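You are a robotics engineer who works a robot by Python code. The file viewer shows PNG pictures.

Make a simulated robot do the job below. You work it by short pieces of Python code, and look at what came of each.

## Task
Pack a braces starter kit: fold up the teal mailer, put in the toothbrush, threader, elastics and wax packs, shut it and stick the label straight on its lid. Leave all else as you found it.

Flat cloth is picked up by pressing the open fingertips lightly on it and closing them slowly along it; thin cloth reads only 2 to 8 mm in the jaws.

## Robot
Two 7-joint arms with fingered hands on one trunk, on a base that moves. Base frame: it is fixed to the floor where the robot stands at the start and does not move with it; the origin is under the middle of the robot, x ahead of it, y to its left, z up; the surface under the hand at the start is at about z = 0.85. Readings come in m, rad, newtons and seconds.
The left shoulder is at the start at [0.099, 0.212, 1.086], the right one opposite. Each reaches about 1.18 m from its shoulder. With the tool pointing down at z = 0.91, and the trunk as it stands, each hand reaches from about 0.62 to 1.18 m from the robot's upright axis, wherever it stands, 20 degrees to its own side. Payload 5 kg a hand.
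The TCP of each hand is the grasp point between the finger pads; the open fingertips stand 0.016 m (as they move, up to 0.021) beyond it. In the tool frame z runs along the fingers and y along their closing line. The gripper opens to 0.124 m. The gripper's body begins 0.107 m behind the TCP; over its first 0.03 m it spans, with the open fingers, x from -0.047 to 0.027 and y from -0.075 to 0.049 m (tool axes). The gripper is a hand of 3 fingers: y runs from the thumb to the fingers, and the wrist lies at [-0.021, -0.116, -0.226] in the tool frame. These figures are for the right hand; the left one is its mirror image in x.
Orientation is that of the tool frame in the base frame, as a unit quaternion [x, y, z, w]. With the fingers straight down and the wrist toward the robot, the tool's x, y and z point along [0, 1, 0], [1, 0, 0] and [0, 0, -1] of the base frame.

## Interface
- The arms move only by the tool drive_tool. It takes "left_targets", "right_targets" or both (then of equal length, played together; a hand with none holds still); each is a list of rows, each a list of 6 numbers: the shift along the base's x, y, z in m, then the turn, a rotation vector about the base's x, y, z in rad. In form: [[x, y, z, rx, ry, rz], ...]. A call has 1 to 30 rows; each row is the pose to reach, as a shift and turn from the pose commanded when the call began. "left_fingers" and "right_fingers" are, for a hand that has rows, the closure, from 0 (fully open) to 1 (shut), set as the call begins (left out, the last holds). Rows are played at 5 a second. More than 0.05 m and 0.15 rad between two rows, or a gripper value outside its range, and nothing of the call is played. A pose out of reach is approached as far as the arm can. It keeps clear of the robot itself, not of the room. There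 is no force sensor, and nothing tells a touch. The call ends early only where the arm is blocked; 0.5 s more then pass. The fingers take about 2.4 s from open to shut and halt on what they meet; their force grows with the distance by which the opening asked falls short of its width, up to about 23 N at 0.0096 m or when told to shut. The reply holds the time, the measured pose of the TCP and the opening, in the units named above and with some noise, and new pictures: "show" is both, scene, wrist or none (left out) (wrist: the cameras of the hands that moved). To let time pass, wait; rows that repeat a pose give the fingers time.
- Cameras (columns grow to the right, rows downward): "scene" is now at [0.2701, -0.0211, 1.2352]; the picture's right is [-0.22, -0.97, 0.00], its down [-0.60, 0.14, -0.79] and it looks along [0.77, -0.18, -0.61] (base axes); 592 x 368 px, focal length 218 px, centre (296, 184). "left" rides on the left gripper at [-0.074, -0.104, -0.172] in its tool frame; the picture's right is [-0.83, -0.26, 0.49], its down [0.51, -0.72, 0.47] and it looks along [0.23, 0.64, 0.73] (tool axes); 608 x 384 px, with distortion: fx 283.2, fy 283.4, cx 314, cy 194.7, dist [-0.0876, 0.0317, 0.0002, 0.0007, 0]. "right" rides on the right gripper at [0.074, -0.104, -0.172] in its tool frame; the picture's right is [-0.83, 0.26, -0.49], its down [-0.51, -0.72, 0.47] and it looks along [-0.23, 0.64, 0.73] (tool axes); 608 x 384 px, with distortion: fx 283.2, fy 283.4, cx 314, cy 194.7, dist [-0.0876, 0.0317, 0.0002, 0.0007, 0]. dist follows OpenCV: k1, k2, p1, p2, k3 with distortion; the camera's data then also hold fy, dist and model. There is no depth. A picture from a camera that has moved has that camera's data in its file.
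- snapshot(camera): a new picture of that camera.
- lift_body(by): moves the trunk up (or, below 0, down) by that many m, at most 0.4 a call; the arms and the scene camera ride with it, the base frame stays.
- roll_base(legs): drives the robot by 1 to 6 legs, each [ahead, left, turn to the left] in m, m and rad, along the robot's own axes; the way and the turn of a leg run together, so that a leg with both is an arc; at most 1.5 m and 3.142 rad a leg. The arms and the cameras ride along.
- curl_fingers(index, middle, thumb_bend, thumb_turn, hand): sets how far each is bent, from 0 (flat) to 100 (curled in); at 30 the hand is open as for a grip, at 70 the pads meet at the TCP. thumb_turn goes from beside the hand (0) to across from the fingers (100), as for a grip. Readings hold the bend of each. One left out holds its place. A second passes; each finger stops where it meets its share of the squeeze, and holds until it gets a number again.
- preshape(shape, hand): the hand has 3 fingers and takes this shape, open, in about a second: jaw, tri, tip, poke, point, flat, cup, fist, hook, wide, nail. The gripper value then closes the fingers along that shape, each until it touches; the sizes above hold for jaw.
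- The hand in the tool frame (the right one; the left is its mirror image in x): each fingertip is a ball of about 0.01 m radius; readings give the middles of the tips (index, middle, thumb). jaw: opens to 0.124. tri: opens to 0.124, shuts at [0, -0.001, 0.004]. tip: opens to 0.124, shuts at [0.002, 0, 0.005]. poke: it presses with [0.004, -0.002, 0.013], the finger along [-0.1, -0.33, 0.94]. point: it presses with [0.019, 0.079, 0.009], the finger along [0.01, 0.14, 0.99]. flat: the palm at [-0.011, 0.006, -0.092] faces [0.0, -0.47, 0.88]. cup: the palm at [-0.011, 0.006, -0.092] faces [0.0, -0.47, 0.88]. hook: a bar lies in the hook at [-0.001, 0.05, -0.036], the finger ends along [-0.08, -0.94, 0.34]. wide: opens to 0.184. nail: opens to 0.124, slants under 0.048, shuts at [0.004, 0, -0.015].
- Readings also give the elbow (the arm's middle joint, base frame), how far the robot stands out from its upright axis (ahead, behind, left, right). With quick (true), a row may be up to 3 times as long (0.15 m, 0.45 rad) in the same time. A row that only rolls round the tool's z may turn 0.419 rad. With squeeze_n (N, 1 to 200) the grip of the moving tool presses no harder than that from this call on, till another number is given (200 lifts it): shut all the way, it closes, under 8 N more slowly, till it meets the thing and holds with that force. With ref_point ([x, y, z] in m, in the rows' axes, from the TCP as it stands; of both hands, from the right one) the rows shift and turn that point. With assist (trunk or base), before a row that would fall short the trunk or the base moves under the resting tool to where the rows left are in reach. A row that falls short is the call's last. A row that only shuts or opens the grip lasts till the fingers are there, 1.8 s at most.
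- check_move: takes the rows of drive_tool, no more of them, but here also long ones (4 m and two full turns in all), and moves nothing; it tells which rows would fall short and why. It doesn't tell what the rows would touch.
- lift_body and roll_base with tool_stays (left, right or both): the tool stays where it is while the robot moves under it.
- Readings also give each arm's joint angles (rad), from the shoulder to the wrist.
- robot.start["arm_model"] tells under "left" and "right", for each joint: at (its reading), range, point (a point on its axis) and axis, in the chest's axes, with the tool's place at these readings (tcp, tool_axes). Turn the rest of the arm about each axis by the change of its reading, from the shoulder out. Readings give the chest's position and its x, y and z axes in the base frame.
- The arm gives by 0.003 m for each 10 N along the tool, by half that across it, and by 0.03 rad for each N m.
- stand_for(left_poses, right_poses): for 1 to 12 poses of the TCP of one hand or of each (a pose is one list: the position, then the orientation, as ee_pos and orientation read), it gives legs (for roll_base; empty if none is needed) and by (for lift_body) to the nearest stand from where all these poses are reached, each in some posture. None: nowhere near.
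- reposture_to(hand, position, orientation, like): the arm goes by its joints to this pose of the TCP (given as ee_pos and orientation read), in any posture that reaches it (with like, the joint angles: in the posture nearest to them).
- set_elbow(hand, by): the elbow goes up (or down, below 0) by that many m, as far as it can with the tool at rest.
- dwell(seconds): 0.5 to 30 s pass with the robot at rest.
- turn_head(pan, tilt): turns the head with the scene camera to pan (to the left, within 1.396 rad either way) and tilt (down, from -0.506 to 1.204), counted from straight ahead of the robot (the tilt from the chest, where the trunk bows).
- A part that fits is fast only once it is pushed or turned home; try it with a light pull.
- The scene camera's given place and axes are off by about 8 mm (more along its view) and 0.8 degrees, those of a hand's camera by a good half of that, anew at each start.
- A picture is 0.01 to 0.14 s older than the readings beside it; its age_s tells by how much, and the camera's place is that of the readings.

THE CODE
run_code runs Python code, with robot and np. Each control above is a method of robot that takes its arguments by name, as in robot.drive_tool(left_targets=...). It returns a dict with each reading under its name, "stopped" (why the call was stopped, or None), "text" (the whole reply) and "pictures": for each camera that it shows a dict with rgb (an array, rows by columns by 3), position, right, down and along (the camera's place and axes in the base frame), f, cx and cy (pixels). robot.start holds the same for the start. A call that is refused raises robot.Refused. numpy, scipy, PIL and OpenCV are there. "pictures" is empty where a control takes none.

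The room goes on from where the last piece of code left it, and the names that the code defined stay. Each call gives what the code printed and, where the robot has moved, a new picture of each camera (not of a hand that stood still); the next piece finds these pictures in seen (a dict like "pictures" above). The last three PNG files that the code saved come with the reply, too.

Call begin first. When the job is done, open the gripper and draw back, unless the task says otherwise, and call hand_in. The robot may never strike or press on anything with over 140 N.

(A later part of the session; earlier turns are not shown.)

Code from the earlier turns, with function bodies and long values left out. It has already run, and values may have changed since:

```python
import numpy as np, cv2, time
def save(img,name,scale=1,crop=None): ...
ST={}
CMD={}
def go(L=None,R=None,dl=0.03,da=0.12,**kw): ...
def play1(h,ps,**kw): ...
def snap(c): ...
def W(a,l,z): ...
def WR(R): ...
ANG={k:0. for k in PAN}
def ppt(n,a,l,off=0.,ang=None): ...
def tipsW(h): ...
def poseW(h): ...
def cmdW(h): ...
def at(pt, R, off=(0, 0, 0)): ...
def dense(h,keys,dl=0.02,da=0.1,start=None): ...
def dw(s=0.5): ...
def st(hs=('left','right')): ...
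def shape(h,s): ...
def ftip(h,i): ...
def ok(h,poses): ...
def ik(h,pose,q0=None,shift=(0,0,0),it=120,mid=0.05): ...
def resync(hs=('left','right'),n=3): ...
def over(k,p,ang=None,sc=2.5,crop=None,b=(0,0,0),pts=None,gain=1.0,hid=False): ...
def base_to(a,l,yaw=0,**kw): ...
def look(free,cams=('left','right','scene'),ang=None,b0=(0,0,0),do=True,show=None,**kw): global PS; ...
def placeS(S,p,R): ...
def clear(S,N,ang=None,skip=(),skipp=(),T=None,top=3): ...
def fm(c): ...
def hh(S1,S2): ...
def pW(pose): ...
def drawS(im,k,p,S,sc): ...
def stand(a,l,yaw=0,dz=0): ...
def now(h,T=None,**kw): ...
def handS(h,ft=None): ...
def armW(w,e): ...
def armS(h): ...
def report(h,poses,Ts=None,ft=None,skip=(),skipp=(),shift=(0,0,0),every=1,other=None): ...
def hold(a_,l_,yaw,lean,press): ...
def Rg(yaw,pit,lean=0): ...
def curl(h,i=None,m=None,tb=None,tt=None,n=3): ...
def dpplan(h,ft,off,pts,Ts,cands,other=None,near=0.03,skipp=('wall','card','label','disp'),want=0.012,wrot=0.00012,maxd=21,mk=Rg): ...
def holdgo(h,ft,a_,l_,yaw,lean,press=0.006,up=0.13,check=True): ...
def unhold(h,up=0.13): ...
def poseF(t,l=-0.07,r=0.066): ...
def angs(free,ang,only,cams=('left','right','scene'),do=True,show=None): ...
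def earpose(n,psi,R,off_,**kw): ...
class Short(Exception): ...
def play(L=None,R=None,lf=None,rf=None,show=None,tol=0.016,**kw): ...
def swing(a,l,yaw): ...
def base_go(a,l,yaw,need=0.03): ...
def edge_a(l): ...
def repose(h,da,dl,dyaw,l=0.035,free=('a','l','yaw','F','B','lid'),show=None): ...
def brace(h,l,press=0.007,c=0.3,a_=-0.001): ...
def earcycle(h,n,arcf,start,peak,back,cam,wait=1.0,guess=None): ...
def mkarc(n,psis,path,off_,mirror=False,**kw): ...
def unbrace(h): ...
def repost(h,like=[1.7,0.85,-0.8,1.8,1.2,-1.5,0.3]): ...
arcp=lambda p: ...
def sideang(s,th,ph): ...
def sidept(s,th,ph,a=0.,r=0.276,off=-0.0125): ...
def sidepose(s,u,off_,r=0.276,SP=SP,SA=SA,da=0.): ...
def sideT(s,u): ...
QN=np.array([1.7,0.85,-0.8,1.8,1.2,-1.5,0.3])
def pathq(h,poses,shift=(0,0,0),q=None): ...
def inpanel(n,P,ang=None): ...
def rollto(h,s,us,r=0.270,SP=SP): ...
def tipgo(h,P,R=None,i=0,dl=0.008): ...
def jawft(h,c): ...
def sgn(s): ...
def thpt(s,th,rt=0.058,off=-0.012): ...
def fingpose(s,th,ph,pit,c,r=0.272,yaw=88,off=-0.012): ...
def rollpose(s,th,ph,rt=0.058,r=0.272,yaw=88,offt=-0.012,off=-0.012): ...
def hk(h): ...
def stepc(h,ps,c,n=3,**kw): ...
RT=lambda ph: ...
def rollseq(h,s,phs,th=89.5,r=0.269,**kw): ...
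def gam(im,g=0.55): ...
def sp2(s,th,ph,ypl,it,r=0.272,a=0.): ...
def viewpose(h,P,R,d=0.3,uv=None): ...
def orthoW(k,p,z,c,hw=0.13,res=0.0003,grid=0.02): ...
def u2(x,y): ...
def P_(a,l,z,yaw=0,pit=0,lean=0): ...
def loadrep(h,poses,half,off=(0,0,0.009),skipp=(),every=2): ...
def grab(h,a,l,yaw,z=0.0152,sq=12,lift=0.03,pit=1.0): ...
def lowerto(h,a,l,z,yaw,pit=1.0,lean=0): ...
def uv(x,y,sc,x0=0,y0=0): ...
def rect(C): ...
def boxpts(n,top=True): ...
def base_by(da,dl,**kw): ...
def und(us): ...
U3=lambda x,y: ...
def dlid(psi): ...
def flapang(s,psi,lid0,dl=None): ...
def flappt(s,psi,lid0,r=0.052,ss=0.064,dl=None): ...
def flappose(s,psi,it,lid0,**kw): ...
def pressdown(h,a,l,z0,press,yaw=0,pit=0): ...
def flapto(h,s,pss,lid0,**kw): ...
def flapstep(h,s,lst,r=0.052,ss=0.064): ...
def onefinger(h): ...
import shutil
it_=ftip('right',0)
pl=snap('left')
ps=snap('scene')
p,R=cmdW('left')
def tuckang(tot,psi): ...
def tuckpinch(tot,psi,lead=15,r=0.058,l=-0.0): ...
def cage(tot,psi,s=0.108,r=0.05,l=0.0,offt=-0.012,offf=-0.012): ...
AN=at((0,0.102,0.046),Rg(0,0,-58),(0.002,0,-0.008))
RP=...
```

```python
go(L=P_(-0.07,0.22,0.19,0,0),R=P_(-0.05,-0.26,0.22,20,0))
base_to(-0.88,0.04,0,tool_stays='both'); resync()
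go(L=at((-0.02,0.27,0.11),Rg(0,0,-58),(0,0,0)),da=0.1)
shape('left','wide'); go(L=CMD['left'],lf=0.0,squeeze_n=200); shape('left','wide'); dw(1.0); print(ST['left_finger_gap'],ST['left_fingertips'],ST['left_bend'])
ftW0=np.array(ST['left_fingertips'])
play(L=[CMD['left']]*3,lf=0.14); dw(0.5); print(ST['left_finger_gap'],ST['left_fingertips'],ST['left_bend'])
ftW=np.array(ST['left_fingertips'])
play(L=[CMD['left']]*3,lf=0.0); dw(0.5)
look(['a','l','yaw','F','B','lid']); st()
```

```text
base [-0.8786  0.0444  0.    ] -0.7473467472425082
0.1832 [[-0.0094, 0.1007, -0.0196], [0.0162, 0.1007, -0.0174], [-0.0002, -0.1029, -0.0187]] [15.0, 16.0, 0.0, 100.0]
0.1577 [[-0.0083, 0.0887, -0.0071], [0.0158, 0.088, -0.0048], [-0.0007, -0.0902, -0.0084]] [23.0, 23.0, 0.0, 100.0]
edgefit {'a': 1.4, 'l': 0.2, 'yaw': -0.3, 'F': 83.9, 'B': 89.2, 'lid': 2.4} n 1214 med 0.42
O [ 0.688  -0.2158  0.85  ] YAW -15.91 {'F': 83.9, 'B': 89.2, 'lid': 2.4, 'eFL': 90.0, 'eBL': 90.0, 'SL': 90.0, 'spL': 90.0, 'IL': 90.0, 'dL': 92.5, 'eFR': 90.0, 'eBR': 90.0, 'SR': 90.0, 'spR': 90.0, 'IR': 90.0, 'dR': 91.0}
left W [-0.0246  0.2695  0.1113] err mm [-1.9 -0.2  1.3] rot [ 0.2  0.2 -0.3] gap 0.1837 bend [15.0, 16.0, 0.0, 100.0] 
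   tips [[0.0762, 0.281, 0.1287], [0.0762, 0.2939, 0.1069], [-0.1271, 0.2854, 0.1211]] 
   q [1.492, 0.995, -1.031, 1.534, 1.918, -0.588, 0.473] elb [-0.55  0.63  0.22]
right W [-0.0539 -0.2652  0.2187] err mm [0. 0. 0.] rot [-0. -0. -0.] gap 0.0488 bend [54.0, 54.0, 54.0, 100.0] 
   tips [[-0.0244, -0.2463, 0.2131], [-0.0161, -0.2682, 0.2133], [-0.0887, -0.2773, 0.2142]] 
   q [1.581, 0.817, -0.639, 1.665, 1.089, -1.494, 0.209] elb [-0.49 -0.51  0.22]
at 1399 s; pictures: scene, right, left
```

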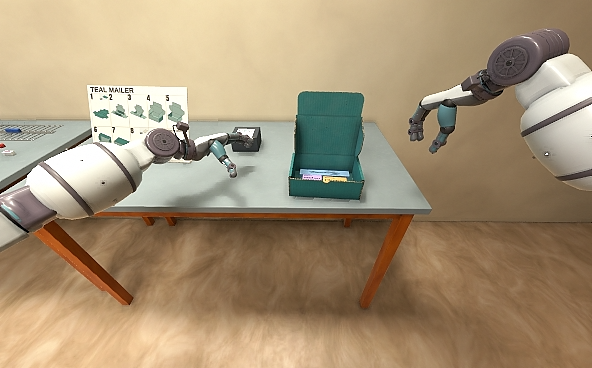

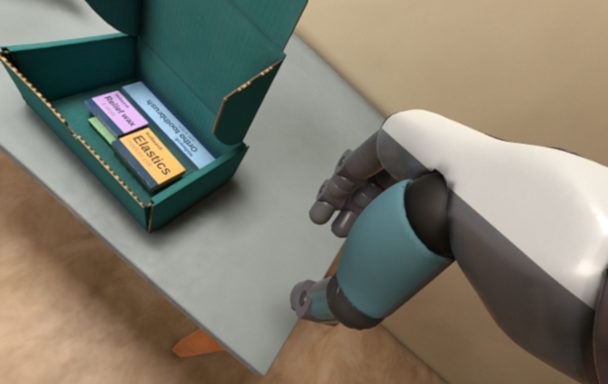

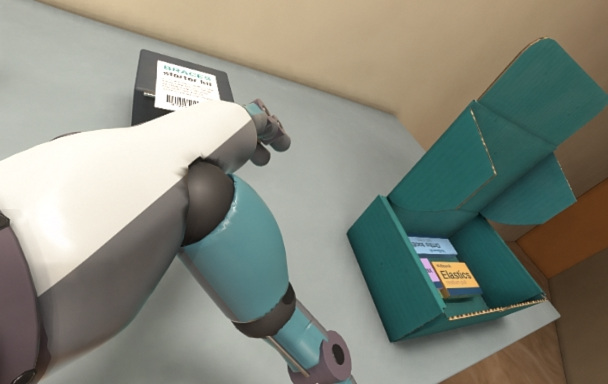

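```python
ANG.update(F=86,B=88.5,lid=3.5)
for lean in(-58,-70):
  for lt in(0.112,0.104,0.096):
    AN=at((0,lt,0.046),Rg(0,0,lean),(0.0,0,-0.007)); print(lean,lt,end=' ')
    report('left',[AN],ft=ftW,skip=('idxT','midT','thbT'))
pl=snap('left'); S,N=handS('left'); save(drawS(cv2.resize(pl['rgb'],None,fx=2,fy=2),'left',pl,placeS(S,*poseW('left'))[np.isin(N,['idx','mid','thb','idxT','midT','thbT'])],2),'a.png')
ps=snap('scene'); save(drawS(cv2.resize(ps['rgb'],None,fx=8,fy=8,interpolation=cv2.INTER_CUBIC),'scene',ps,placeS(S,*poseW('left'))[np.isin(N,['idx','mid','thb','idxT','midT','thbT'])],8)[900:1520,1400:2200],'b.png')
```

```text
-58 0.112 0 ik 0.000 mg 1.01 [ 1.6  0.8 -1.2  1.5  1.6 -0.4  0.8] SL/idx:-5 F/thb:-5 eFL/thb:-5 
-58 0.104 0 ik 0.000 mg 1.01 [ 1.6  0.8 -1.3  1.5  1.6 -0.4  0.8] B/idx:-8 eBL/idx:-8 SL/idx:-8 
-58 0.096 0 ik 0.000 mg 1.01 [ 1.6  0.8 -1.3  1.5  1.5 -0.4  0.9] B/idx:-11 eBL/idx:-11 SL/idx:-11 
-70 0.112 0 ik 0.000 mg 0.94 [ 1.4  0.7 -1.   1.4  1.9 -0.4  0.5] SL/idx:-5 B/idx:-4 eBL/idx:-4 
-70 0.104 0 ik 0.000 mg 0.96 [ 1.4  0.7 -1.   1.5  1.9 -0.4  0.5] SL/idx:-8 B/idx:-7 eBL/idx:-7 
-70 0.096 0 ik 0.000 mg 0.97 [ 1.4  0.7 -1.1  1.5  1.9 -0.4  0.5] F/thb:-10 eFL/thb:-10 SL/idx:-9
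at 1399 s; pictures: a.png, b.png
```

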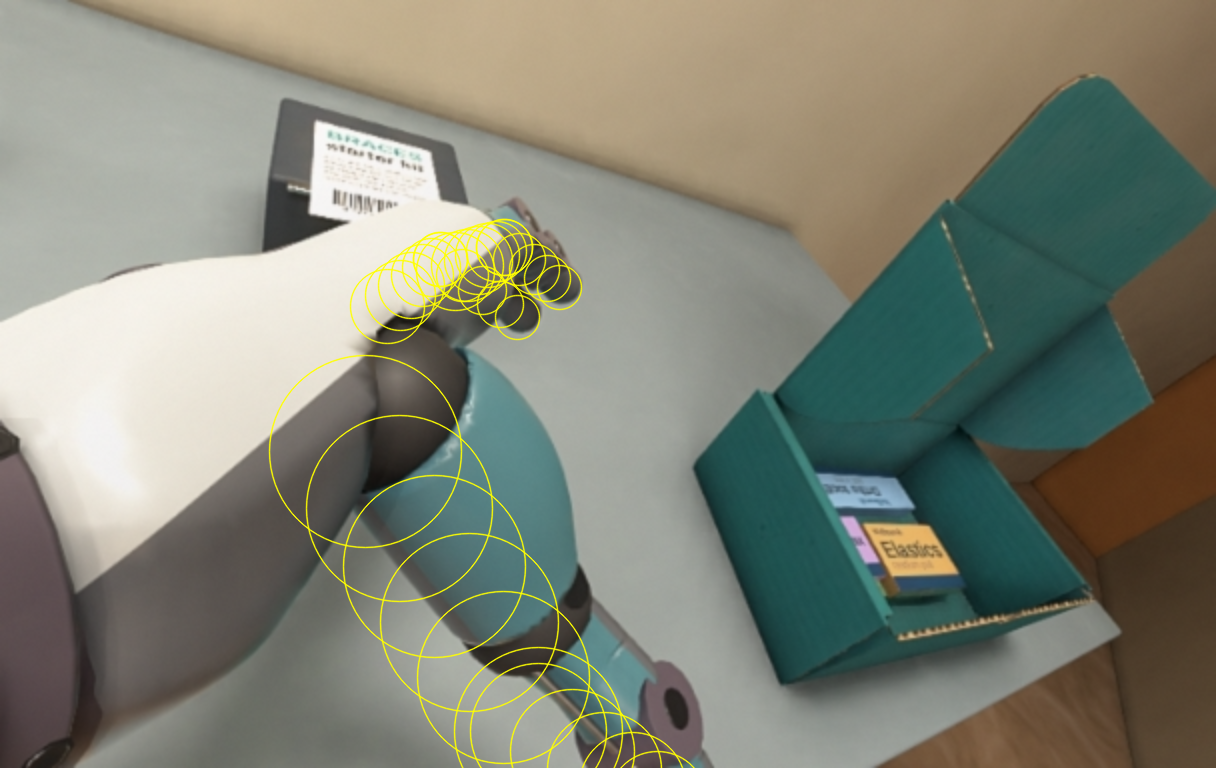

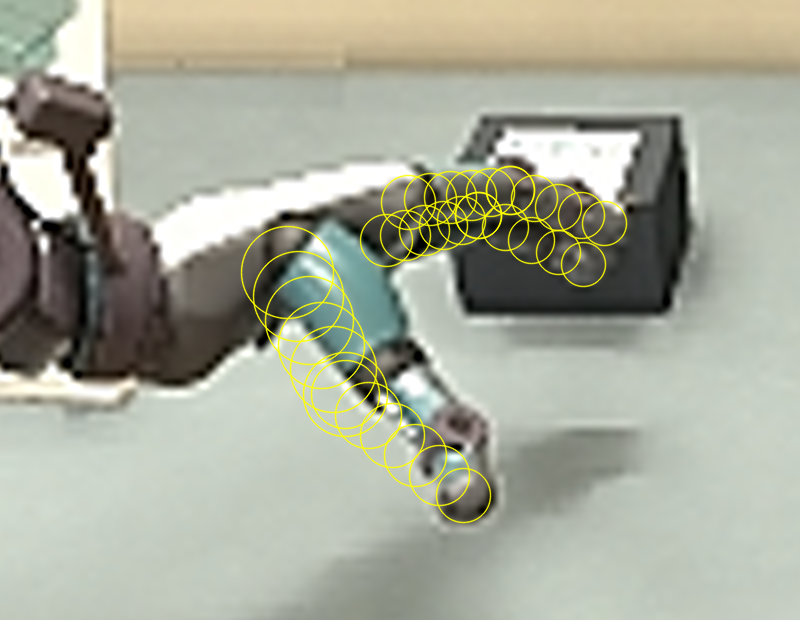

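```python
import inspect
for k,f in zip(('left','right','scene'),'abc'):
    p=snap(k); save(over(k,p,sc=2 if k!='scene' else 2.5),f+'.png')
st(['left','right']); print(ST.keys())
```

```text
left W [-0.0246  0.2695  0.1113] err mm [-1.9 -0.2  1.3] rot [ 0.2  0.2 -0.3] gap 0.1837 bend [15.0, 16.0, 0.0, 100.0] 
   tips [[0.0762, 0.281, 0.1287], [0.0762, 0.2939, 0.1069], [-0.1271, 0.2854, 0.1211]] 
   q [1.492, 0.995, -1.031, 1.534, 1.918, -0.588, 0.473] elb [-0.55  0.63  0.22]
right W [-0.0539 -0.2652  0.2187] err mm [0. 0. 0.] rot [-0. -0. -0.] gap 0.0488 bend [54.0, 54.0, 54.0, 100.0] 
   tips [[-0.0244, -0.2463, 0.2131], [-0.0161, -0.2682, 0.2133], [-0.0887, -0.2773, 0.2142]] 
   q [1.581, 0.817, -0.639, 1.665, 1.089, -1.494, 0.209] elb [-0.49 -0.51  0.22]
dict_keys(['stopped', 'text', 'clock', 'left_ee_pos', 'left_orientation', 'left_finger_gap', 'left_shape', 'left_bend', 'left_fingertips', 'left_joint angles', 'left_elbow', 'right_ee_pos', 'right_orientation', 'right_finger_gap', 'right_shape', 'right_bend', 'right_fingertips', 'right_joint angles', 'right_elbow', 'trunk travel left (down, up)', 'robot x, y, heading', 'stands out', 'chest position', 'chest axes', 'head pan, tilt', "left joints allow a turn about the tool's z of", "right joints allow a turn about the tool's z of", 'right hand out of reach, approached as far as the arm can', 'left hand out of reach, approached as far as the arm can'])
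at 1399 s; pictures: a.png, b.png, c.png
```

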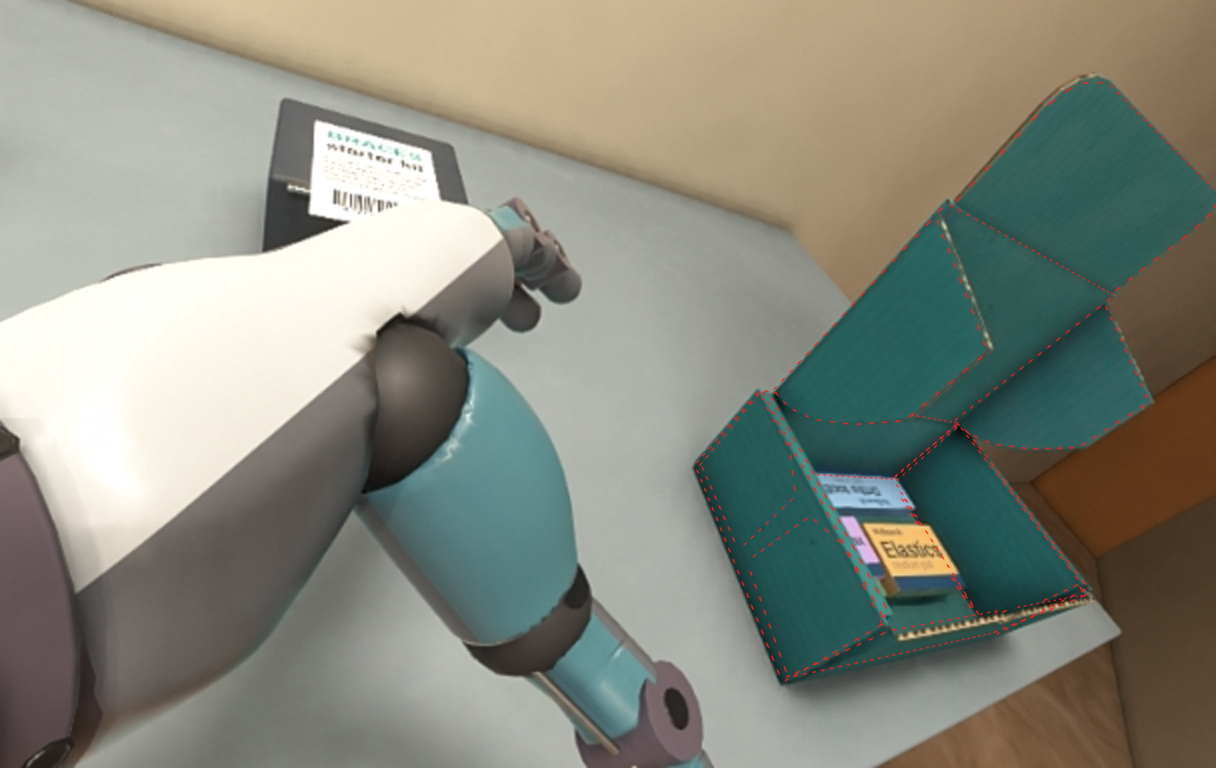

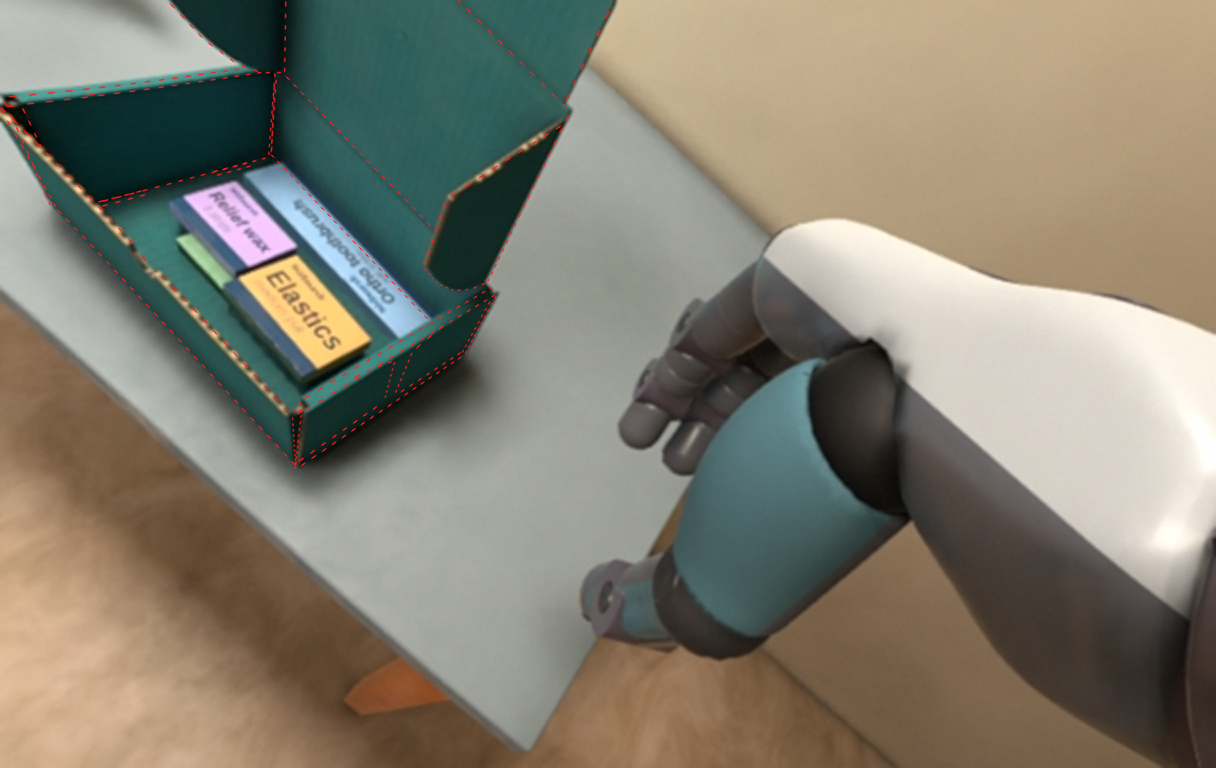

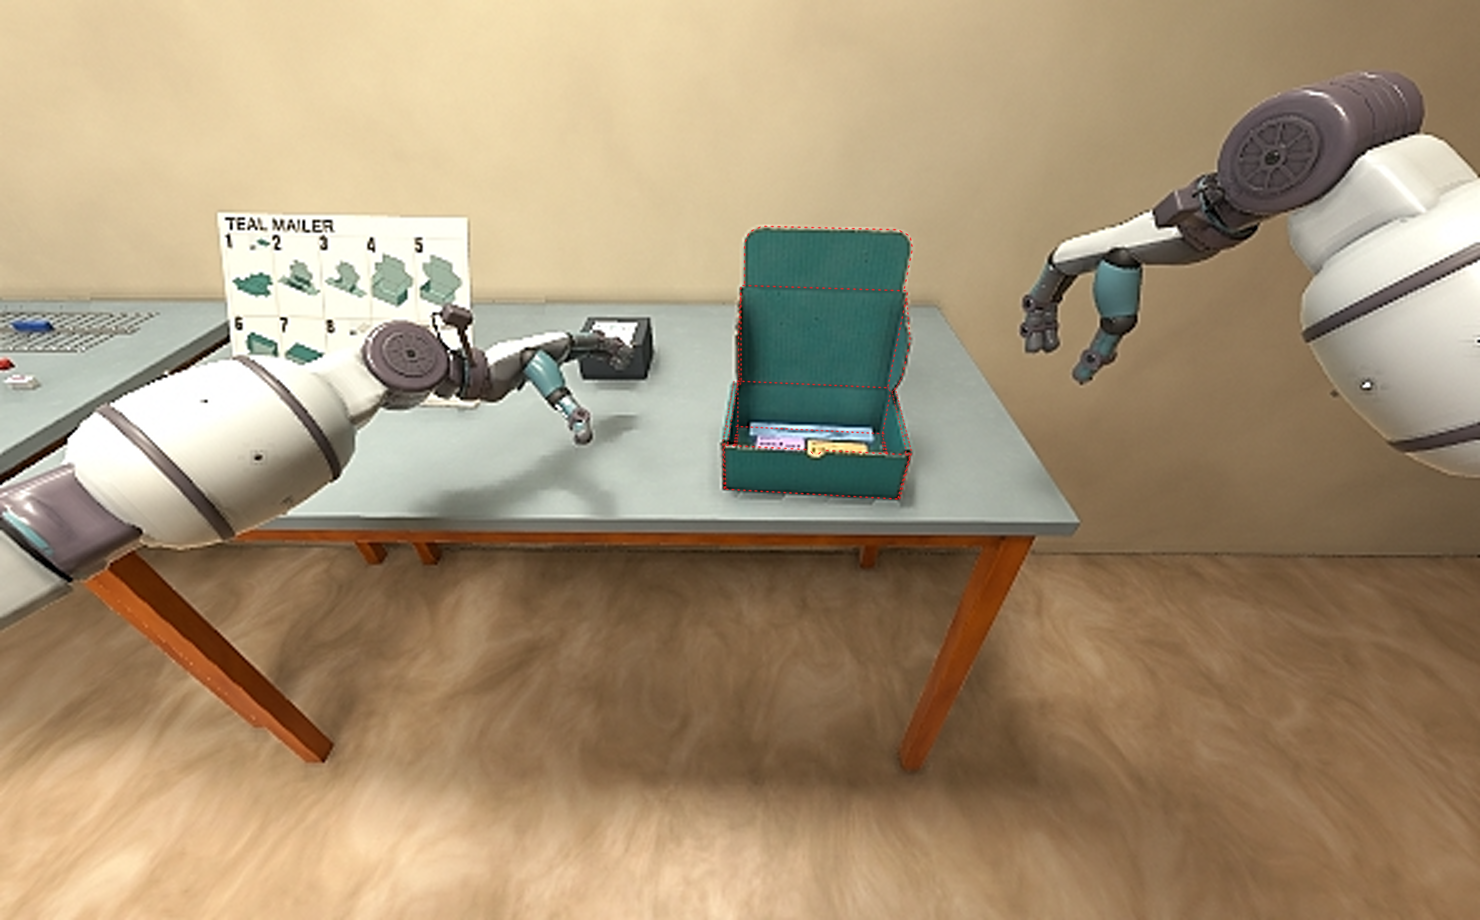

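```python
import dis
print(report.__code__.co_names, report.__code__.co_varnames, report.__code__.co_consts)
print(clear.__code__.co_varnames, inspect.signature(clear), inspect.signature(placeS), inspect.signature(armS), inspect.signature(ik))
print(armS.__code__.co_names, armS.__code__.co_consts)
shape('left','jaw'); play1('left',[CMD['left']]*8,lf=0.94); dw(0.5); st(['left'])
S,N=handS('left'); print(len(S),N); print(S.round(3))
print(armS('left').round(3))
```

```text
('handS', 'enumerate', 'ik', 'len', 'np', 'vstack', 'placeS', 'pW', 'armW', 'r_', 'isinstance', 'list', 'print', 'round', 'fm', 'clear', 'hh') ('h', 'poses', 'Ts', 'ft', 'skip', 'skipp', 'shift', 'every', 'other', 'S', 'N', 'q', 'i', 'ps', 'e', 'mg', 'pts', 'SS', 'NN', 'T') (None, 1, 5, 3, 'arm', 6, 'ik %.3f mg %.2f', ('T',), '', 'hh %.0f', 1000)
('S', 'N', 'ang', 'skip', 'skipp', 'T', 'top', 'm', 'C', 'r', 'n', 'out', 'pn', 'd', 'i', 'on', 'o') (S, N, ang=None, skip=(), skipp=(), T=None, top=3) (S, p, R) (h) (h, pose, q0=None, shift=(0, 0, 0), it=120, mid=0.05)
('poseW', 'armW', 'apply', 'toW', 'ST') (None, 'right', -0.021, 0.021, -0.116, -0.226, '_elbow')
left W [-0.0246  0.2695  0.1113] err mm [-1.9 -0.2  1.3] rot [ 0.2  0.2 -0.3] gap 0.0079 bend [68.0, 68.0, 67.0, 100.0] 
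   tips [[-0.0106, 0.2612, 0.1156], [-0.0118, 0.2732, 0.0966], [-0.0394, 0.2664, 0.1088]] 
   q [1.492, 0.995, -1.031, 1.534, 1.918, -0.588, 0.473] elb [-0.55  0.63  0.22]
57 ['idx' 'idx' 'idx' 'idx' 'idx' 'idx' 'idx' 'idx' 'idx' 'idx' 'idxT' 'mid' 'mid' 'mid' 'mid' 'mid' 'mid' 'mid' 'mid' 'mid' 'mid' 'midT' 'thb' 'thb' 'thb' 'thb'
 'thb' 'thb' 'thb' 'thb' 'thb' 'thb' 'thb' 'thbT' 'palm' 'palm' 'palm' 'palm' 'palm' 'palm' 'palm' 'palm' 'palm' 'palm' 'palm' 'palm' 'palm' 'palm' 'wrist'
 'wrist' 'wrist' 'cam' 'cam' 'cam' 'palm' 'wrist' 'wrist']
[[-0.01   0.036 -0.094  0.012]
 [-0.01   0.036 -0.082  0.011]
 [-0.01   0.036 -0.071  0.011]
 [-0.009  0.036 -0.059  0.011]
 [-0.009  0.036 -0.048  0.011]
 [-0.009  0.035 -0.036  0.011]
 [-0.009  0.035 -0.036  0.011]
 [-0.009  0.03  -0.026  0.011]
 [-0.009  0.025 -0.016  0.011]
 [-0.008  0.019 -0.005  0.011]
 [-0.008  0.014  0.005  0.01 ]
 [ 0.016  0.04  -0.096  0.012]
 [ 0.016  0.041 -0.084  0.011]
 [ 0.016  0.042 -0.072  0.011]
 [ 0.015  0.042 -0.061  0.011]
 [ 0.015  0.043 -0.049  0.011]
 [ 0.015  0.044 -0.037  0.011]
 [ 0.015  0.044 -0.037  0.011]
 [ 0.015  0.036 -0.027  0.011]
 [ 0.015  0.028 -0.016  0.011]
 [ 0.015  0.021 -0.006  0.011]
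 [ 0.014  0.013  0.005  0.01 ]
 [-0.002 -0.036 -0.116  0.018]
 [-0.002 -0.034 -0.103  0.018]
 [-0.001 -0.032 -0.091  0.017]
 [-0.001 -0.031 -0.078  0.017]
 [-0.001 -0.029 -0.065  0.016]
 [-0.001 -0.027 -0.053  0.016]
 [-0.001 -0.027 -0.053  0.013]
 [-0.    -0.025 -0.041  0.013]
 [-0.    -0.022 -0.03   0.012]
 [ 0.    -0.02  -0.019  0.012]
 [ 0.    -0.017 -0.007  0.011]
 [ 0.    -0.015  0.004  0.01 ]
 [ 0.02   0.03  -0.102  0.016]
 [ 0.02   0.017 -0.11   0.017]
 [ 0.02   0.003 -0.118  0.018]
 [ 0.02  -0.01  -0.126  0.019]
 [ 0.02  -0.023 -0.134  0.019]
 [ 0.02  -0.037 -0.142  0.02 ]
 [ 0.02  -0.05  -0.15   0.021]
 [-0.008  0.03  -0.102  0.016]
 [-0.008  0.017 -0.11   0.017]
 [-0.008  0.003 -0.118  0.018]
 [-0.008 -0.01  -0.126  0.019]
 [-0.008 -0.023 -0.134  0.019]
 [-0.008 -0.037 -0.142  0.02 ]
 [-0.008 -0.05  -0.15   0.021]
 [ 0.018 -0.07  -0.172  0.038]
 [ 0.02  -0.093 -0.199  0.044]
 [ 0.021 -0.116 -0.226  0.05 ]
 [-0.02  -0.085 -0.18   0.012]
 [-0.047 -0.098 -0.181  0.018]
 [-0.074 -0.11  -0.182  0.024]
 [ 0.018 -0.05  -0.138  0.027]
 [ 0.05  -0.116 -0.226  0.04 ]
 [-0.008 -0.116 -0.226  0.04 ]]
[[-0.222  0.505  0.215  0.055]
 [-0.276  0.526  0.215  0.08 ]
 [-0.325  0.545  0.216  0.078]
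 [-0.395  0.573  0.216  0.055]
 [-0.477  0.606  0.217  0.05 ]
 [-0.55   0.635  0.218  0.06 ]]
at 1404 s; pictures: scene, left
```

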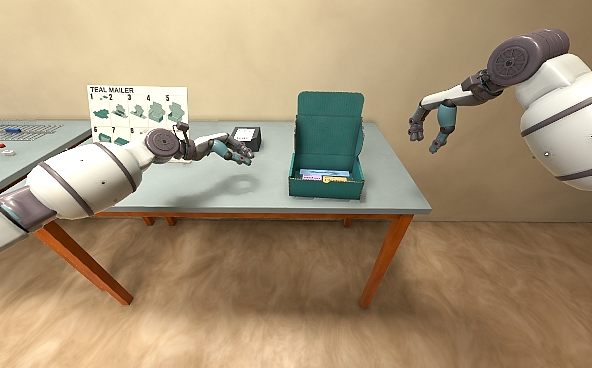

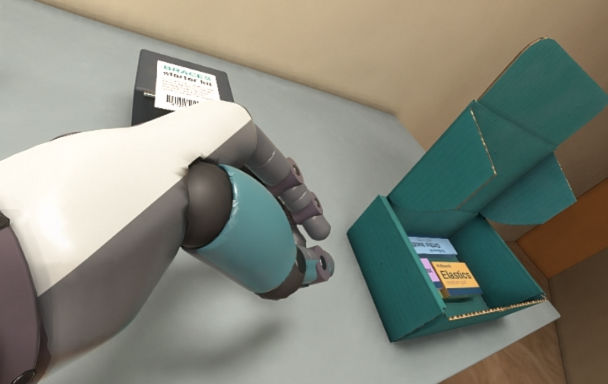

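```python
def tp(tot,psi,lead=10,r=0.056,l=-0.04,lean=10):
    return at(ppt('tuck',0.310+r,l,0,tuckang(tot,psi)),Rg(0,tot-90+psi+lead,lean),(0,0,0.004))
def full(h,ps,ft,q=None,shift=(0,0,0)):
    S,N=handS(h,ft); q,e,mg,pts=ik(h,ps,QN if q is None else q,shift)
    p,R=pW(ps)
    return np.vstack([placeS(S,p,R),armW(pts[5],pts[3])]),np.r_[N,['arm']*6],q,e,mg
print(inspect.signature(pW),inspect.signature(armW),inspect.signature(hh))
for i in dis.get_instructions(report):
    if i.opname.startswith('LOAD') or i.opname.startswith('STORE'): print(i.argrepr,end=' ')
```

```text
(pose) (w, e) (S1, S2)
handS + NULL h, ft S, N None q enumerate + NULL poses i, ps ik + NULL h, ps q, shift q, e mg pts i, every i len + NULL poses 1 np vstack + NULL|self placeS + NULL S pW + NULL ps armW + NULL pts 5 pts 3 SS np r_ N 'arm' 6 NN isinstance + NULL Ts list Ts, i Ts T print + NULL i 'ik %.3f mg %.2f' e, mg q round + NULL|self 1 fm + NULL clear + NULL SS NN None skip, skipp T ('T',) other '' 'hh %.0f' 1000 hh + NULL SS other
at 1404 s; pictures: none, as the robot has not moved
```

```python
psis=[0,20,40,60,80,95,105]
def rpath(l,lean,tot=90,shift=(0,0,0),lead=10):
    q=None;out=[]
    for psi in psis:
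        SS,NN,q,e,mg=full('right',tp(tot,psi,lead,l=l,lean=lean),jawft('right',0.98),q,shift); out.append((SS,NN,q,e,mg))
    return out
for l,lean in [(-0.03,0),(-0.04,10),(-0.04,20),(-0.05,30)]:
    print('l',l,'lean',lean)
    rp=rpath(l,lean)
    for psi,(SS,NN,q,e,mg) in zip(psis,rp):
        print(psi,'ik %.3f mg %.2f'%(e,mg),q.round(1),fm(clear(SS,NN,dict(ANG,**tuckang(90,psi)),top=4)))
```

```text
l -0.03 lean 0
0 ik 0.000 mg 0.54 [ 1.9  0.4 -1.   1.4  0.7 -1.5  0.7] tuck/idxT:-0 lid/thbT:44 dR/midT:80 dL/idxT:135
20 ik 0.000 mg 0.70 [ 1.8  0.5 -1.   1.7  0.4 -1.3  0.9] tuck/idxT:-0 lid/thbT:44 dR/midT:80 dL/idxT:135
40 ik 0.000 mg 0.66 [ 1.6  0.6 -1.   1.9 -0.1 -1.2  1.2] tuck/idxT:-0 lid/thbT:44 dR/midT:79 dL/idxT:134
60 ik 0.000 mg 0.64 [ 1.5  0.6 -1.   1.9 -0.7 -1.   1.4] tuck/thbT:-0 lid/thbT:44 dR/midT:74 dL/idxT:130
80 ik 0.000 mg 0.79 [ 1.3  0.5 -1.   1.7 -1.3 -1.   1.8] tuck/thbT:-0 lid/thbT:44 dR/midT:66 F/cam:71
95 ik 0.000 mg 0.85 [ 1.3  0.5 -1.1  1.5 -1.7 -1.1  2.2] tuck/thbT:-0 F/wrist:19 table/wrist:28 lid/thbT:41
105 ik 0.000 mg 0.69 [ 1.4  0.4 -1.1  1.4 -1.9 -1.3  2.3] table/wrist:-25 F/wrist:-15 tuck/idxT:-0 base/wrist:10
l -0.04 lean 10
0 ik 0.000 mg 0.63 [ 1.8  0.4 -0.9  1.4  0.8 -1.4  0.8] tuck/idxT:-1 lid/midT:43 dR/midT:71 dL/idxT:145
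20 ik 0.000 mg 0.81 [ 1.7  0.6 -0.9  1.7  0.5 -1.2  0.9] tuck/idxT:-1 lid/midT:43 dR/midT:71 dL/idxT:145
40 ik 0.000 mg 0.65 [ 1.5  0.6 -0.9  1.9  0.  -1.   1.1] tuck/idxT:-1 lid/midT:43 dR/midT:71 dL/idxT:144
60 ik 0.000 mg 0.64 [ 1.3  0.6 -0.8  1.9 -0.6 -0.7  1.4] tuck/idxT:-1 lid/midT:43 dR/midT:66 dL/idxT:140
80 ik 0.000 mg 0.78 [ 1.1  0.4 -0.6  1.7 -1.6 -0.5  2. ] tuck/idxT:-1 lid/midT:43 dR/thb:55 F/wrist:69
95 ik 0.000 mg 0.53 [ 1.1  0.4 -0.8  1.5 -2.1 -0.8  2.5] tuck/idxT:-1 F/wrist:16 eFR/wrist:21 SR/wrist:25
105 ik 0.000 mg 0.38 [ 1.2  0.4 -0.8  1.4 -2.2 -1.   2.6] table/wrist:-24 F/wrist:-20 eFR/wrist:-4 spR/wrist:-2
l -0.04 lean 20
0 ik 0.000 mg 0.72 [ 1.8  0.5 -0.8  1.4  0.9 -1.3  0.8] tuck/idxT:-1 lid/midT:41 dR/midT:70 dL/idxT:146
20 ik 0.000 mg 0.82 [ 1.6  0.6 -0.8  1.7  0.6 -1.   0.9] tuck/idxT:-1 lid/midT:41 dR/midT:70 dL/idxT:146
40 ik 0.000 mg 0.67 [ 1.4  0.6 -0.7  1.8  0.2 -0.8  1. ] tuck/idxT:-1 lid/midT:41 dR/midT:70 dL/idxT:144
60 ik 0.000 mg 0.67 [ 1.2  0.5 -0.6  1.8 -0.4 -0.4  1.2] tuck/idxT:-1 lid/midT:41 dR/thb:65 SR/wrist:136
80 ik 0.000 mg 0.43 [ 0.9  0.  -0.1  1.7 -0.9  0.2  1.1] tuck/idxT:-1 lid/midT:41 dR/thb:46 F/wrist:60
95 ik 0.000 mg 0.35 [ 0.9 -0.1 -0.   1.5 -0.5  0.6  0.6] tuck/idxT:-1 F/wrist:6 eFR/wrist:6 SR/wrist:9
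105 ik 0.000 mg 0.35 [ 1.  -0.1 -0.   1.3 -0.4  0.9  0.4] F/wrist:-28 eFR/wrist:-27 SR/wrist:-26 spR/wrist:-22
l -0.05 lean 30
0 ik 0.000 mg 0.83 [ 1.7  0.5 -0.7  1.4  1.  -1.2  0.8] tuck/idxT:-1 lid/midT:39 dR/midT:63 dL/idxT:156
20 ik 0.000 mg 0.84 [ 1.6  0.6 -0.7  1.7  0.7 -0.9  0.8] tuck/idxT:-1 lid/midT:39 dR/midT:63 dL/idxT:156
40 ik 0.000 mg 0.72 [ 1.3  0.6 -0.6  1.8  0.4 -0.6  0.9] tuck/idxT:-1 lid/midT:39 dR/midT:62 dL/idxT:155
60 ik 0.000 mg 0.73 [ 1.1  0.5 -0.5  1.8  0.  -0.2  0.8] tuck/idxT:-1 lid/midT:39 dR/thb:52 SR/wrist:129
80 ik 0.000 mg 0.71 [ 1.   0.3 -0.3  1.6 -0.2  0.3  0.7] tuck/idxT:-1 dR/thb:30 lid/midT:39 SR/wrist:59
95 ik 0.000 mg 0.60 [ 1.   0.2 -0.2  1.5 -0.2  0.7  0.6] tuck/idxT:-1 SR/wrist:16 F/wrist:16 eFR/wrist:16
105 ik 0.000 mg 0.55 [ 1.   0.1 -0.2  1.3 -0.2  0.9  0.5] table/wrist:-14 SR/wrist:-4 spR/wrist:-4 F/wrist:-1
at 1404 s; pictures: none, as the robot has not moved
```

```python
p=snap('right'); save(orthoW('right',p,0.029,(0,0),hw=0.14),'a.png')
def sched(psi):  # tot, lead
    return np.interp(psi,[0,15,45,100],[92,95,90,85]), np.interp(psi,[0,40,100],[10,8,-8])
psis=[0,20,40,60,80,90,100]
def rpath(l,lean,shift=(0,0,0)):
    q=None;out=[]
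    for psi in psis:
        tot,lead=sched(psi)
        SS,NN,q,e,mg=full('right',tp(tot,psi,lead,l=l,lean=lean),jawft('right',0.98),q,shift); out.append((SS,NN,q,e,mg))
    return out
RP={k:rpath(*k) for k in [(-0.03,0),(-0.05,0),(-0.05,8),(-0.05,30)]}
for k,rp in RP.items():
    print(k)
    for psi,(SS,NN,q,e,mg) in zip(psis,rp):
        if psi>=60: print(psi,'ik %.3f mg %.2f'%(e,mg),q.round(1),fm(clear(SS,NN,dict(ANG,**tuckang(sched(psi)[0],psi)),top=4)))
for yaw,pit,lean in [(0,0,0),(0,0,-20),(-20,0,-20),(-35,1,0),(-35,1,-15),(-60,1,0),(-60,15,0),(-90,0,0),(-90,15,0),(-45,10,-10)]:
    ps=P_(-0.014,0.04,0.045,yaw,pit,lean)
    SS,NN,q,e,mg=full('left',ps,None)
    print((yaw,pit,lean),'ik %.3f mg %.2f'%(e,mg),q.round(1),fm(clear(SS,NN,dict(ANG,**tuckang(85,100)),top=5,skip=('packs',))),'hh',[round(1000*min(hh(SS,r[0]) for r in rp)) for rp in RP.values()])
```

```text
(-0.03, 0)
60 ik 0.000 mg 0.63 [ 1.5  0.6 -1.   1.9 -0.4 -1.1  1.3] tuck/idxT:-0 lid/midT:44 dR/midT:73 dL/idxT:130
80 ik 0.000 mg 0.68 [ 1.4  0.6 -1.   1.8 -0.8 -1.   1.5] tuck/midT:-0 lid/midT:43 dR/midT:65 F/cam:120
90 ik 0.000 mg 0.74 [ 1.4  0.6 -1.   1.8 -1.  -1.   1.7] tuck/midT:-0 lid/midT:43 dR/midT:61 F/cam:91
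100 ik 0.000 mg 0.81 [ 1.3  0.5 -1.1  1.7 -1.2 -1.   1.8] tuck/midT:-1 lid/midT:42 dR/midT:57 F/cam:62
(-0.05, 0)
60 ik 0.000 mg 0.62 [ 1.5  0.6 -1.   1.9 -0.4 -1.   1.3] tuck/idxT:-0 lid/midT:44 dR/midT:60 dL/idxT:148
80 ik 0.000 mg 0.67 [ 1.4  0.6 -1.   1.8 -0.8 -1.   1.5] tuck/midT:-0 lid/midT:43 dR/midT:50 F/cam:120
90 ik 0.000 mg 0.73 [ 1.3  0.6 -1.   1.8 -1.  -0.9  1.7] tuck/midT:-0 lid/midT:43 dR/midT:44 F/cam:91
100 ik 0.000 mg 0.80 [ 1.3  0.6 -1.   1.7 -1.3 -0.9  1.8] tuck/midT:-1 dR/midT:39 lid/midT:42 F/cam:62
(-0.05, 8)
60 ik 0.000 mg 0.62 [ 1.4  0.6 -0.9  1.9 -0.3 -0.9  1.3] tuck/idxT:-0 lid/midT:42 dR/midT:58 dL/idxT:149
80 ik 0.000 mg 0.67 [ 1.2  0.5 -0.8  1.8 -0.8 -0.7  1.5] tuck/midT:-0 lid/midT:41 dR/midT:49 F/wrist:120
90 ik 0.000 mg 0.73 [ 1.1  0.5 -0.7  1.8 -1.1 -0.6  1.7] tuck/midT:-1 lid/midT:40 dR/midT:44 F/wrist:91
100 ik 0.000 mg 0.80 [ 1.1  0.4 -0.7  1.7 -1.5 -0.6  1.9] tuck/midT:-1 dR/midT:39 lid/midT:40 F/wrist:62
(-0.05, 30)
60 ik 0.000 mg 0.71 [ 1.2  0.6 -0.6  1.8  0.2 -0.4  0.9] tuck/idxT:-0 lid/midT:37 dR/midT:57 dL/idxT:150
80 ik 0.000 mg 0.77 [ 1.1  0.4 -0.4  1.7 -0.  -0.1  0.8] tuck/midT:-1 lid/midT:36 dR/thb:38 SR/wrist:103
90 ik 0.000 mg 0.78 [ 1.   0.4 -0.4  1.7 -0.1  0.1  0.8] tuck/midT:-1 dR/thb:30 lid/midT:35 SR/wrist:76
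100 ik 0.000 mg 0.72 [ 1.   0.3 -0.3  1.6 -0.2  0.2  0.7] tuck/midT:-2 dR/thb:26 lid/midT:34 SR/wrist:50
(0, 0, 0) ik 0.000 mg 0.54 [ 1.6  0.4 -1.1  1.6  0.6 -1.5  1. ] packs/thbT:2 tb/idxT:15 F/thb:25 base/idxT:27 dL/palm:29 hh [-32, -33, -15, 36]
(0, 0, -20) ik 0.000 mg 0.78 [ 1.5  0.5 -0.9  1.6  0.7 -1.2  1. ] dL/palm:-3 packs/thbT:2 tb/midT:11 base/midT:22 F/thb:25 hh [10, 13, 29, 85]
(-20, 0, -20) ik 0.000 mg 0.87 [ 1.5  0.5 -0.9  1.5  1.  -1.1  0.5] dL/palm:-7 packs/thbT:2 tb/midT:10 base/midT:22 table/midT:25 hh [22, 31, 55, 103]
(-35, 1, 0) ik 0.000 mg 0.81 [ 1.6  0.5 -1.   1.5  0.9 -1.2  0.3] packs/thbT:1 tb/midT:14 base/midT:27 F/thb:29 dL/palm:30 hh [-6, -1, 18, 75]
(-35, 1, -15) ik 0.000 mg 0.85 [ 1.5  0.5 -0.9  1.4  1.2 -1.2  0.2] dL/palm:-4 packs/thbT:1 tb/midT:11 base/midT:23 table/midT:26 hh [28, 41, 66, 89]
(-60, 1, 0) ik 0.000 mg 0.82 [ 1.6  0.4 -1.   1.4  1.3 -1.2 -0.3] packs/idxT:1 dL/palm:10 tb/midT:14 tuck/wrist:19 base/midT:27 hh [30, 46, 61, 73]
(-60, 15, 0) ik 0.000 mg 0.90 [ 1.5  0.5 -0.9  1.5  1.3 -1.  -0.4] packs/thbT:-2 dL/palm:15 tb/midT:18 spL/thb:21 IL/thb:21 hh [46, 66, 75, 91]
(-90, 0, 0) ik 0.000 mg 0.61 [ 1.7  0.3 -1.   1.1  1.5 -1.4 -1. ] dL/wrist:-25 tuck/wrist:-16 packs/idxT:1 tb/midT:15 base/idxT:27 hh [40, 52, 59, 70]
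(-90, 15, 0) ik 0.000 mg 0.68 [ 1.6  0.4 -0.8  1.1  1.7 -1.3 -1.1] dL/palm:-14 packs/thbT:-2 spL/thb:15 IL/thb:15 tb/midT:19 hh [55, 71, 78, 86]
(-45, 10, -10) ik 0.000 mg 0.89 [ 1.5  0.5 -0.9  1.5  1.2 -1.  -0.1] packs/thbT:-1 dL/palm:3 tb/midT:14 base/thbT:25 spL/thb:25 hh [30, 48, 75, 90]
at 1404 s; pictures: a.png
```

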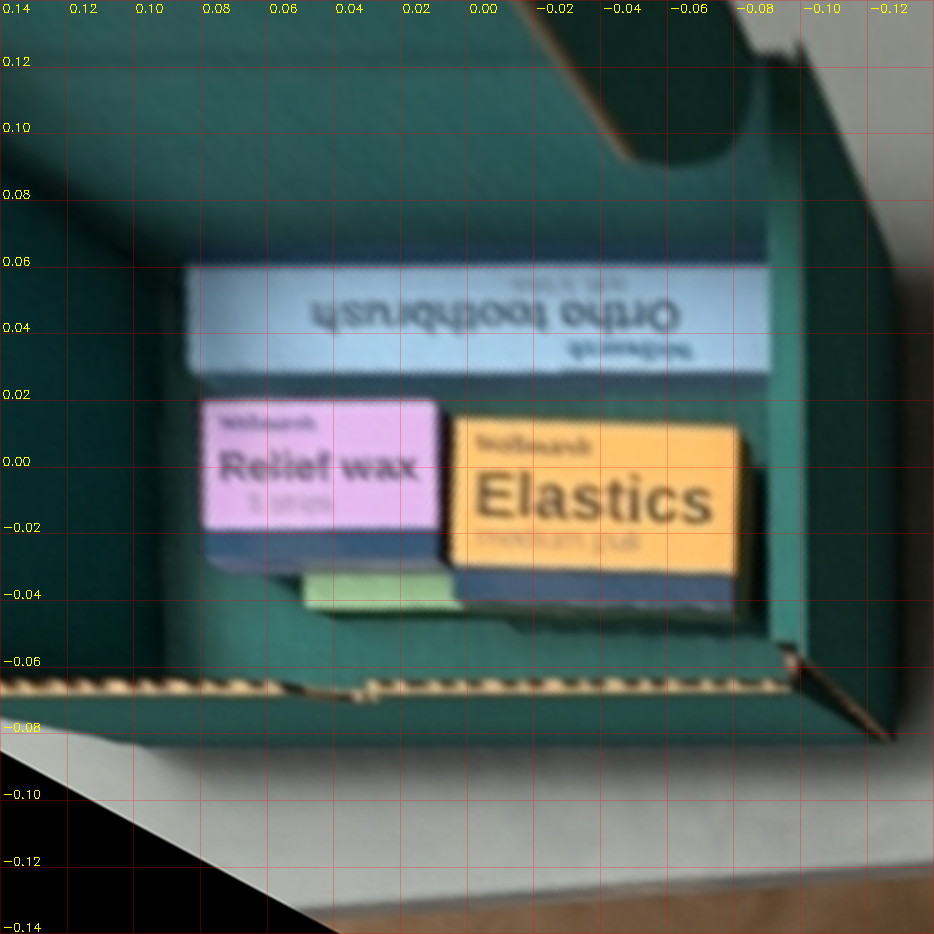

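```python
keys=[P_(-0.07,0.22,0.15,-40,3,-20),P_(-0.08,0.10,0.14,-55,3),P_(-0.05,0.033,0.125,-55,3),P_(-0.008,0.033,0.09,-55,3)]
ps=dense('left',keys)
report('left',ps,every=3)
print(ok('left',keys))
report('left',[P_(-0.008,0.033,0.045,-55,3),P_(-0.008,0.033,0.038,-55,3)])
```

```text
0 ik 0.000 mg 0.95 [ 1.5  1.  -1.   1.5  1.9 -0.6  0.4] table/midT:89 SL/idxT:127 spL/idxT:127 
3 ik 0.000 mg 0.99 [ 1.6  1.  -1.   1.5  1.9 -0.8  0.2] table/midT:103 SL/idxT:113 spL/idxT:113 
6 ik 0.000 mg 0.98 [ 1.7  0.9 -1.1  1.5  1.8 -1.   0.1] SL/idxT:101 spL/idxT:101 eFL/idxT:104 
9 ik 0.000 mg 0.92 [ 1.8  0.9 -1.1  1.6  1.7 -1.1 -0. ] dL/idx:91 SL/idxT:93 spL/idxT:93 
12 ik 0.000 mg 0.90 [ 1.8  0.8 -1.2  1.6  1.6 -1.1 -0. ] dL/mid:43 SL/idxT:54 spL/idxT:54 
15 ik 0.000 mg 0.84 [ 1.8  0.7 -1.2  1.7  1.5 -1.1 -0. ] dL/mid:29 spL/midT:39 IL/midT:39 
18 ik 0.000 mg 0.89 [ 1.8  0.6 -1.2  1.6  1.4 -1.1 -0. ] F/thbT:33 spL/thbT:43 IL/thbT:43 
21 ik 0.000 mg 0.96 [ 1.8  0.6 -1.3  1.5  1.4 -1.  -0. ] F/thbT:33 dL/palm:46 spL/thbT:61 
23 ik 0.000 mg 0.92 [ 1.8  0.5 -1.3  1.4  1.4 -1.  -0.1] dL/palm:12 lid/palm:34 packs/thbT:46 
every row is in reach
0 ik 0.000 mg 0.92 [ 1.8  0.5 -1.3  1.4  1.4 -0.9 -0.1] packs/thbT:1 dL/wrist:1 tb/midT:14 
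1 ik 0.000 mg 0.92 [ 1.8  0.5 -1.3  1.4  1.4 -0.9 -0.1] packs/thbT:-6 dL/wrist:-0 tb/midT:7
at 1404 s; pictures: scene
```

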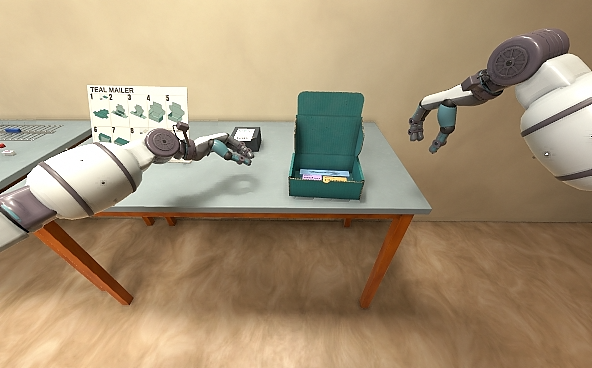

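```python
RP={k:rpath(*k) for k in [(-0.05,0),(-0.05,5),(-0.055,8)]}
res=[]
for yaw in (-35,-45,-55,-65):
  for pit in (0,6,12):
    for lean in (0,6,12):
        ps=P_(-0.010,0.033,0.040,yaw,pit,lean)
        SS,NN,q,e,mg=full('left',ps,None)
        c=clear(SS,NN,dict(ANG,**tuckang(96,20)),top=8)
        res.append(((yaw,pit,lean),c,[round(1000*min(hh(SS,r[0]) for r in rp)) for rp in RP.values()]))
print(res[0][1])
for k,c,h_ in res: print(k,fm([x for x in c if not any(s in str(x) for s in ('packs','tb','base','table'))][:3]),h_)
```

```text
[(np.float64(-0.0034999999999999823), 'packs', np.str_('thbT')), (np.float64(0.00880000000000008), 'tb', np.str_('midT')), (np.float64(0.016270047553051364), 'dL', np.str_('wrist')), (np.float64(0.021800000000000028), 'base', np.str_('idxT')), (np.float64(0.024800000000000044), 'table', np.str_('idxT')), (np.float64(0.02758994370529821), 'lid', np.str_('mid')), (np.float64(0.03091331623290262), 'B', np.str_('mid')), (np.float64(0.03239120614777673), 'F', np.str_('thb'))]
(-35, 0, 0) dL/wrist:16 lid/mid:28 B/mid:31 [-2, 8, 18]
(-35, 0, 6) F/thb:29 dL/palm:32 B/mid:33 [-17, -11, -2]
(-35, 0, 12) F/thb:26 B/mid:36 lid/mid:36 [-29, -27, -21]
(-35, 6, 0) dL/palm:22 F/thb:28 B/mid:34 [-14, 0, 14]
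(-35, 6, 6) F/thb:24 dL/palm:36 lid/mid:37 [-34, -20, -6]
(-35, 6, 12) F/thb:20 lid/mid:39 B/mid:39 [-39, -37, -23]
(-35, 12, 0) F/thb:22 dL/palm:24 lid/mid:38 [-16, 2, 17]
(-35, 12, 6) F/thb:18 dL/palm:37 lid/mid:40 [-31, -15, 0]
(-35, 12, 12) F/thb:14 lid/mid:43 B/mid:43 [-27, -23, -12]
(-45, 0, 0) dL/wrist:5 lid/palm:29 B/mid:34 [10, 24, 36]
(-45, 0, 6) dL/wrist:21 F/thb:31 lid/palm:36 [-10, 3, 16]
(-45, 0, 12) F/thb:27 dL/wrist:37 B/mid:40 [-31, -17, -3]
(-45, 6, 0) dL/palm:12 F/thb:31 lid/palm:36 [8, 24, 38]
(-45, 6, 6) dL/palm:25 F/thb:27 lid/mid:40 [-12, 5, 20]
(-45, 6, 12) F/thb:22 dL/palm:39 lid/mid:43 [-27, -10, 5]
(-45, 12, 0) dL/palm:15 F/thb:26 spL/thb:36 [13, 30, 45]
(-45, 12, 6) F/thb:21 dL/palm:29 IL/thb:41 [-2, 14, 30]
(-45, 12, 12) F/thb:17 dL/palm:43 spL/thb:45 [-11, 3, 17]
(-55, 0, 0) dL/wrist:-6 lid/palm:31 B/mid:38 [29, 44, 58]
(-55, 0, 6) dL/wrist:10 F/thb:34 lid/palm:39 [10, 25, 39]
(-55, 0, 12) dL/wrist:26 F/thb:30 B/mid:45 [-8, 8, 23]
(-55, 6, 0) dL/palm:0 F/thb:35 lid/palm:37 [33, 49, 64]
(-55, 6, 6) dL/wrist:14 F/thb:31 IL/thb:41 [15, 33, 48]
(-55, 6, 12) F/thb:25 dL/palm:29 spL/thb:44 [2, 19, 34]
(-55, 12, 0) dL/palm:5 F/thb:31 spL/thb:31 [41, 58, 73]
(-55, 12, 6) dL/palm:19 F/thb:26 spL/thb:35 [26, 43, 59]
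(-55, 12, 12) F/thb:20 dL/palm:32 spL/thb:39 [16, 32, 46]
(-65, 0, 0) dL/wrist:-16 lid/palm:34 tuck/wrist:36 [50, 57, 62]
(-65, 0, 6) dL/wrist:-1 F/thb:38 spL/thb:42 [33, 50, 59]
(-65, 0, 12) dL/wrist:15 F/thb:33 spL/thb:44 [18, 35, 50]
(-65, 6, 0) dL/wrist:-11 spL/thb:34 IL/thb:34 [57, 61, 67]
(-65, 6, 6) dL/wrist:2 F/thb:35 spL/thb:37 [43, 58, 63]
(-65, 6, 12) dL/wrist:17 F/thb:29 spL/thb:40 [30, 48, 61]
(-65, 12, 0) dL/palm:-6 spL/thb:28 IL/thb:28 [63, 67, 73]
(-65, 12, 6) dL/palm:6 spL/thb:30 IL/thb:30 [55, 64, 70]
(-65, 12, 12) dL/palm:20 F/thb:25 spL/thb:33 [44, 60, 67]
at 1404 s; pictures: none, as the robot has not moved
```

```python
Ra=Rg(-58,9,8)
tips=np.array([ftip('left',i) for i in range(3)]); print(Ra.apply(tips).round(4))
keys=[P_(-0.07,0.22,0.15,-40,3,-20),P_(-0.08,0.10,0.14,-58,9,8),P_(-0.05,0.030,0.125,-58,9,8),P_(-0.008,0.028,0.09,-58,9,8),P_(-0.008,0.028,0.056,-58,9,8)]
ps=dense('left',keys)
report('left',ps,every=4)
t=ok('left',keys); print(t)
if t.startswith('every'):
    play1('left',ps); dw(0.5); st(['left']); now('left')
    for k,f in (('right','a'),('left','b')):
        p=snap(k); save(over(k,p,sc=2,pts=tipsW('left')),f+'.png')
```

```text
[[ 0.0016 -0.0164 -0.0035]
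 [ 0.0196 -0.0033 -0.0006]
 [-0.0065  0.0124 -0.0061]]
0 ik 0.000 mg 0.95 [ 1.5  1.  -1.   1.5  1.9 -0.6  0.4] table/midT:89 SL/idxT:127 spL/idxT:127 
4 ik 0.000 mg 0.99 [ 1.6  0.9 -1.1  1.5  1.8 -0.9  0.2] table/midT:108 SL/idxT:109 spL/idxT:109 
8 ik 0.000 mg 0.96 [ 1.7  0.9 -1.1  1.5  1.8 -1.   0. ] SL/idxT:95 spL/idxT:95 dL/idx:97 
12 ik 0.000 mg 0.85 [ 1.8  0.8 -1.2  1.7  1.6 -1.  -0. ] dL/mid:45 SL/idxT:54 spL/idxT:54 
16 ik 0.000 mg 0.73 [ 1.8  0.8 -1.2  1.8  1.3 -0.9 -0.1] SL/thbT:38 spL/thbT:38 IL/thbT:38 
20 ik 0.000 mg 0.85 [ 1.8  0.6 -1.3  1.7  1.2 -0.9 -0. ] F/thbT:32 spL/thbT:67 IL/thbT:67 
24 ik 0.000 mg 0.96 [ 1.8  0.6 -1.3  1.5  1.2 -0.9 -0.1] dL/palm:22 packs/thbT:27 F/thb:43 
25 ik 0.000 mg 0.96 [ 1.7  0.6 -1.3  1.5  1.2 -0.8 -0.1] packs/thbT:10 dL/palm:23 tb/midT:29 
every row is in reach
Traceback (most recent call last):
  File "code206", line 9, in <module>
    play1('left',ps); dw(0.5); st(['left']); now('left')
                               ~~^^^^^^^^^^
TypeError: 'numpy.ndarray' object is not callable
at 1410 s; pictures: scene, left
```

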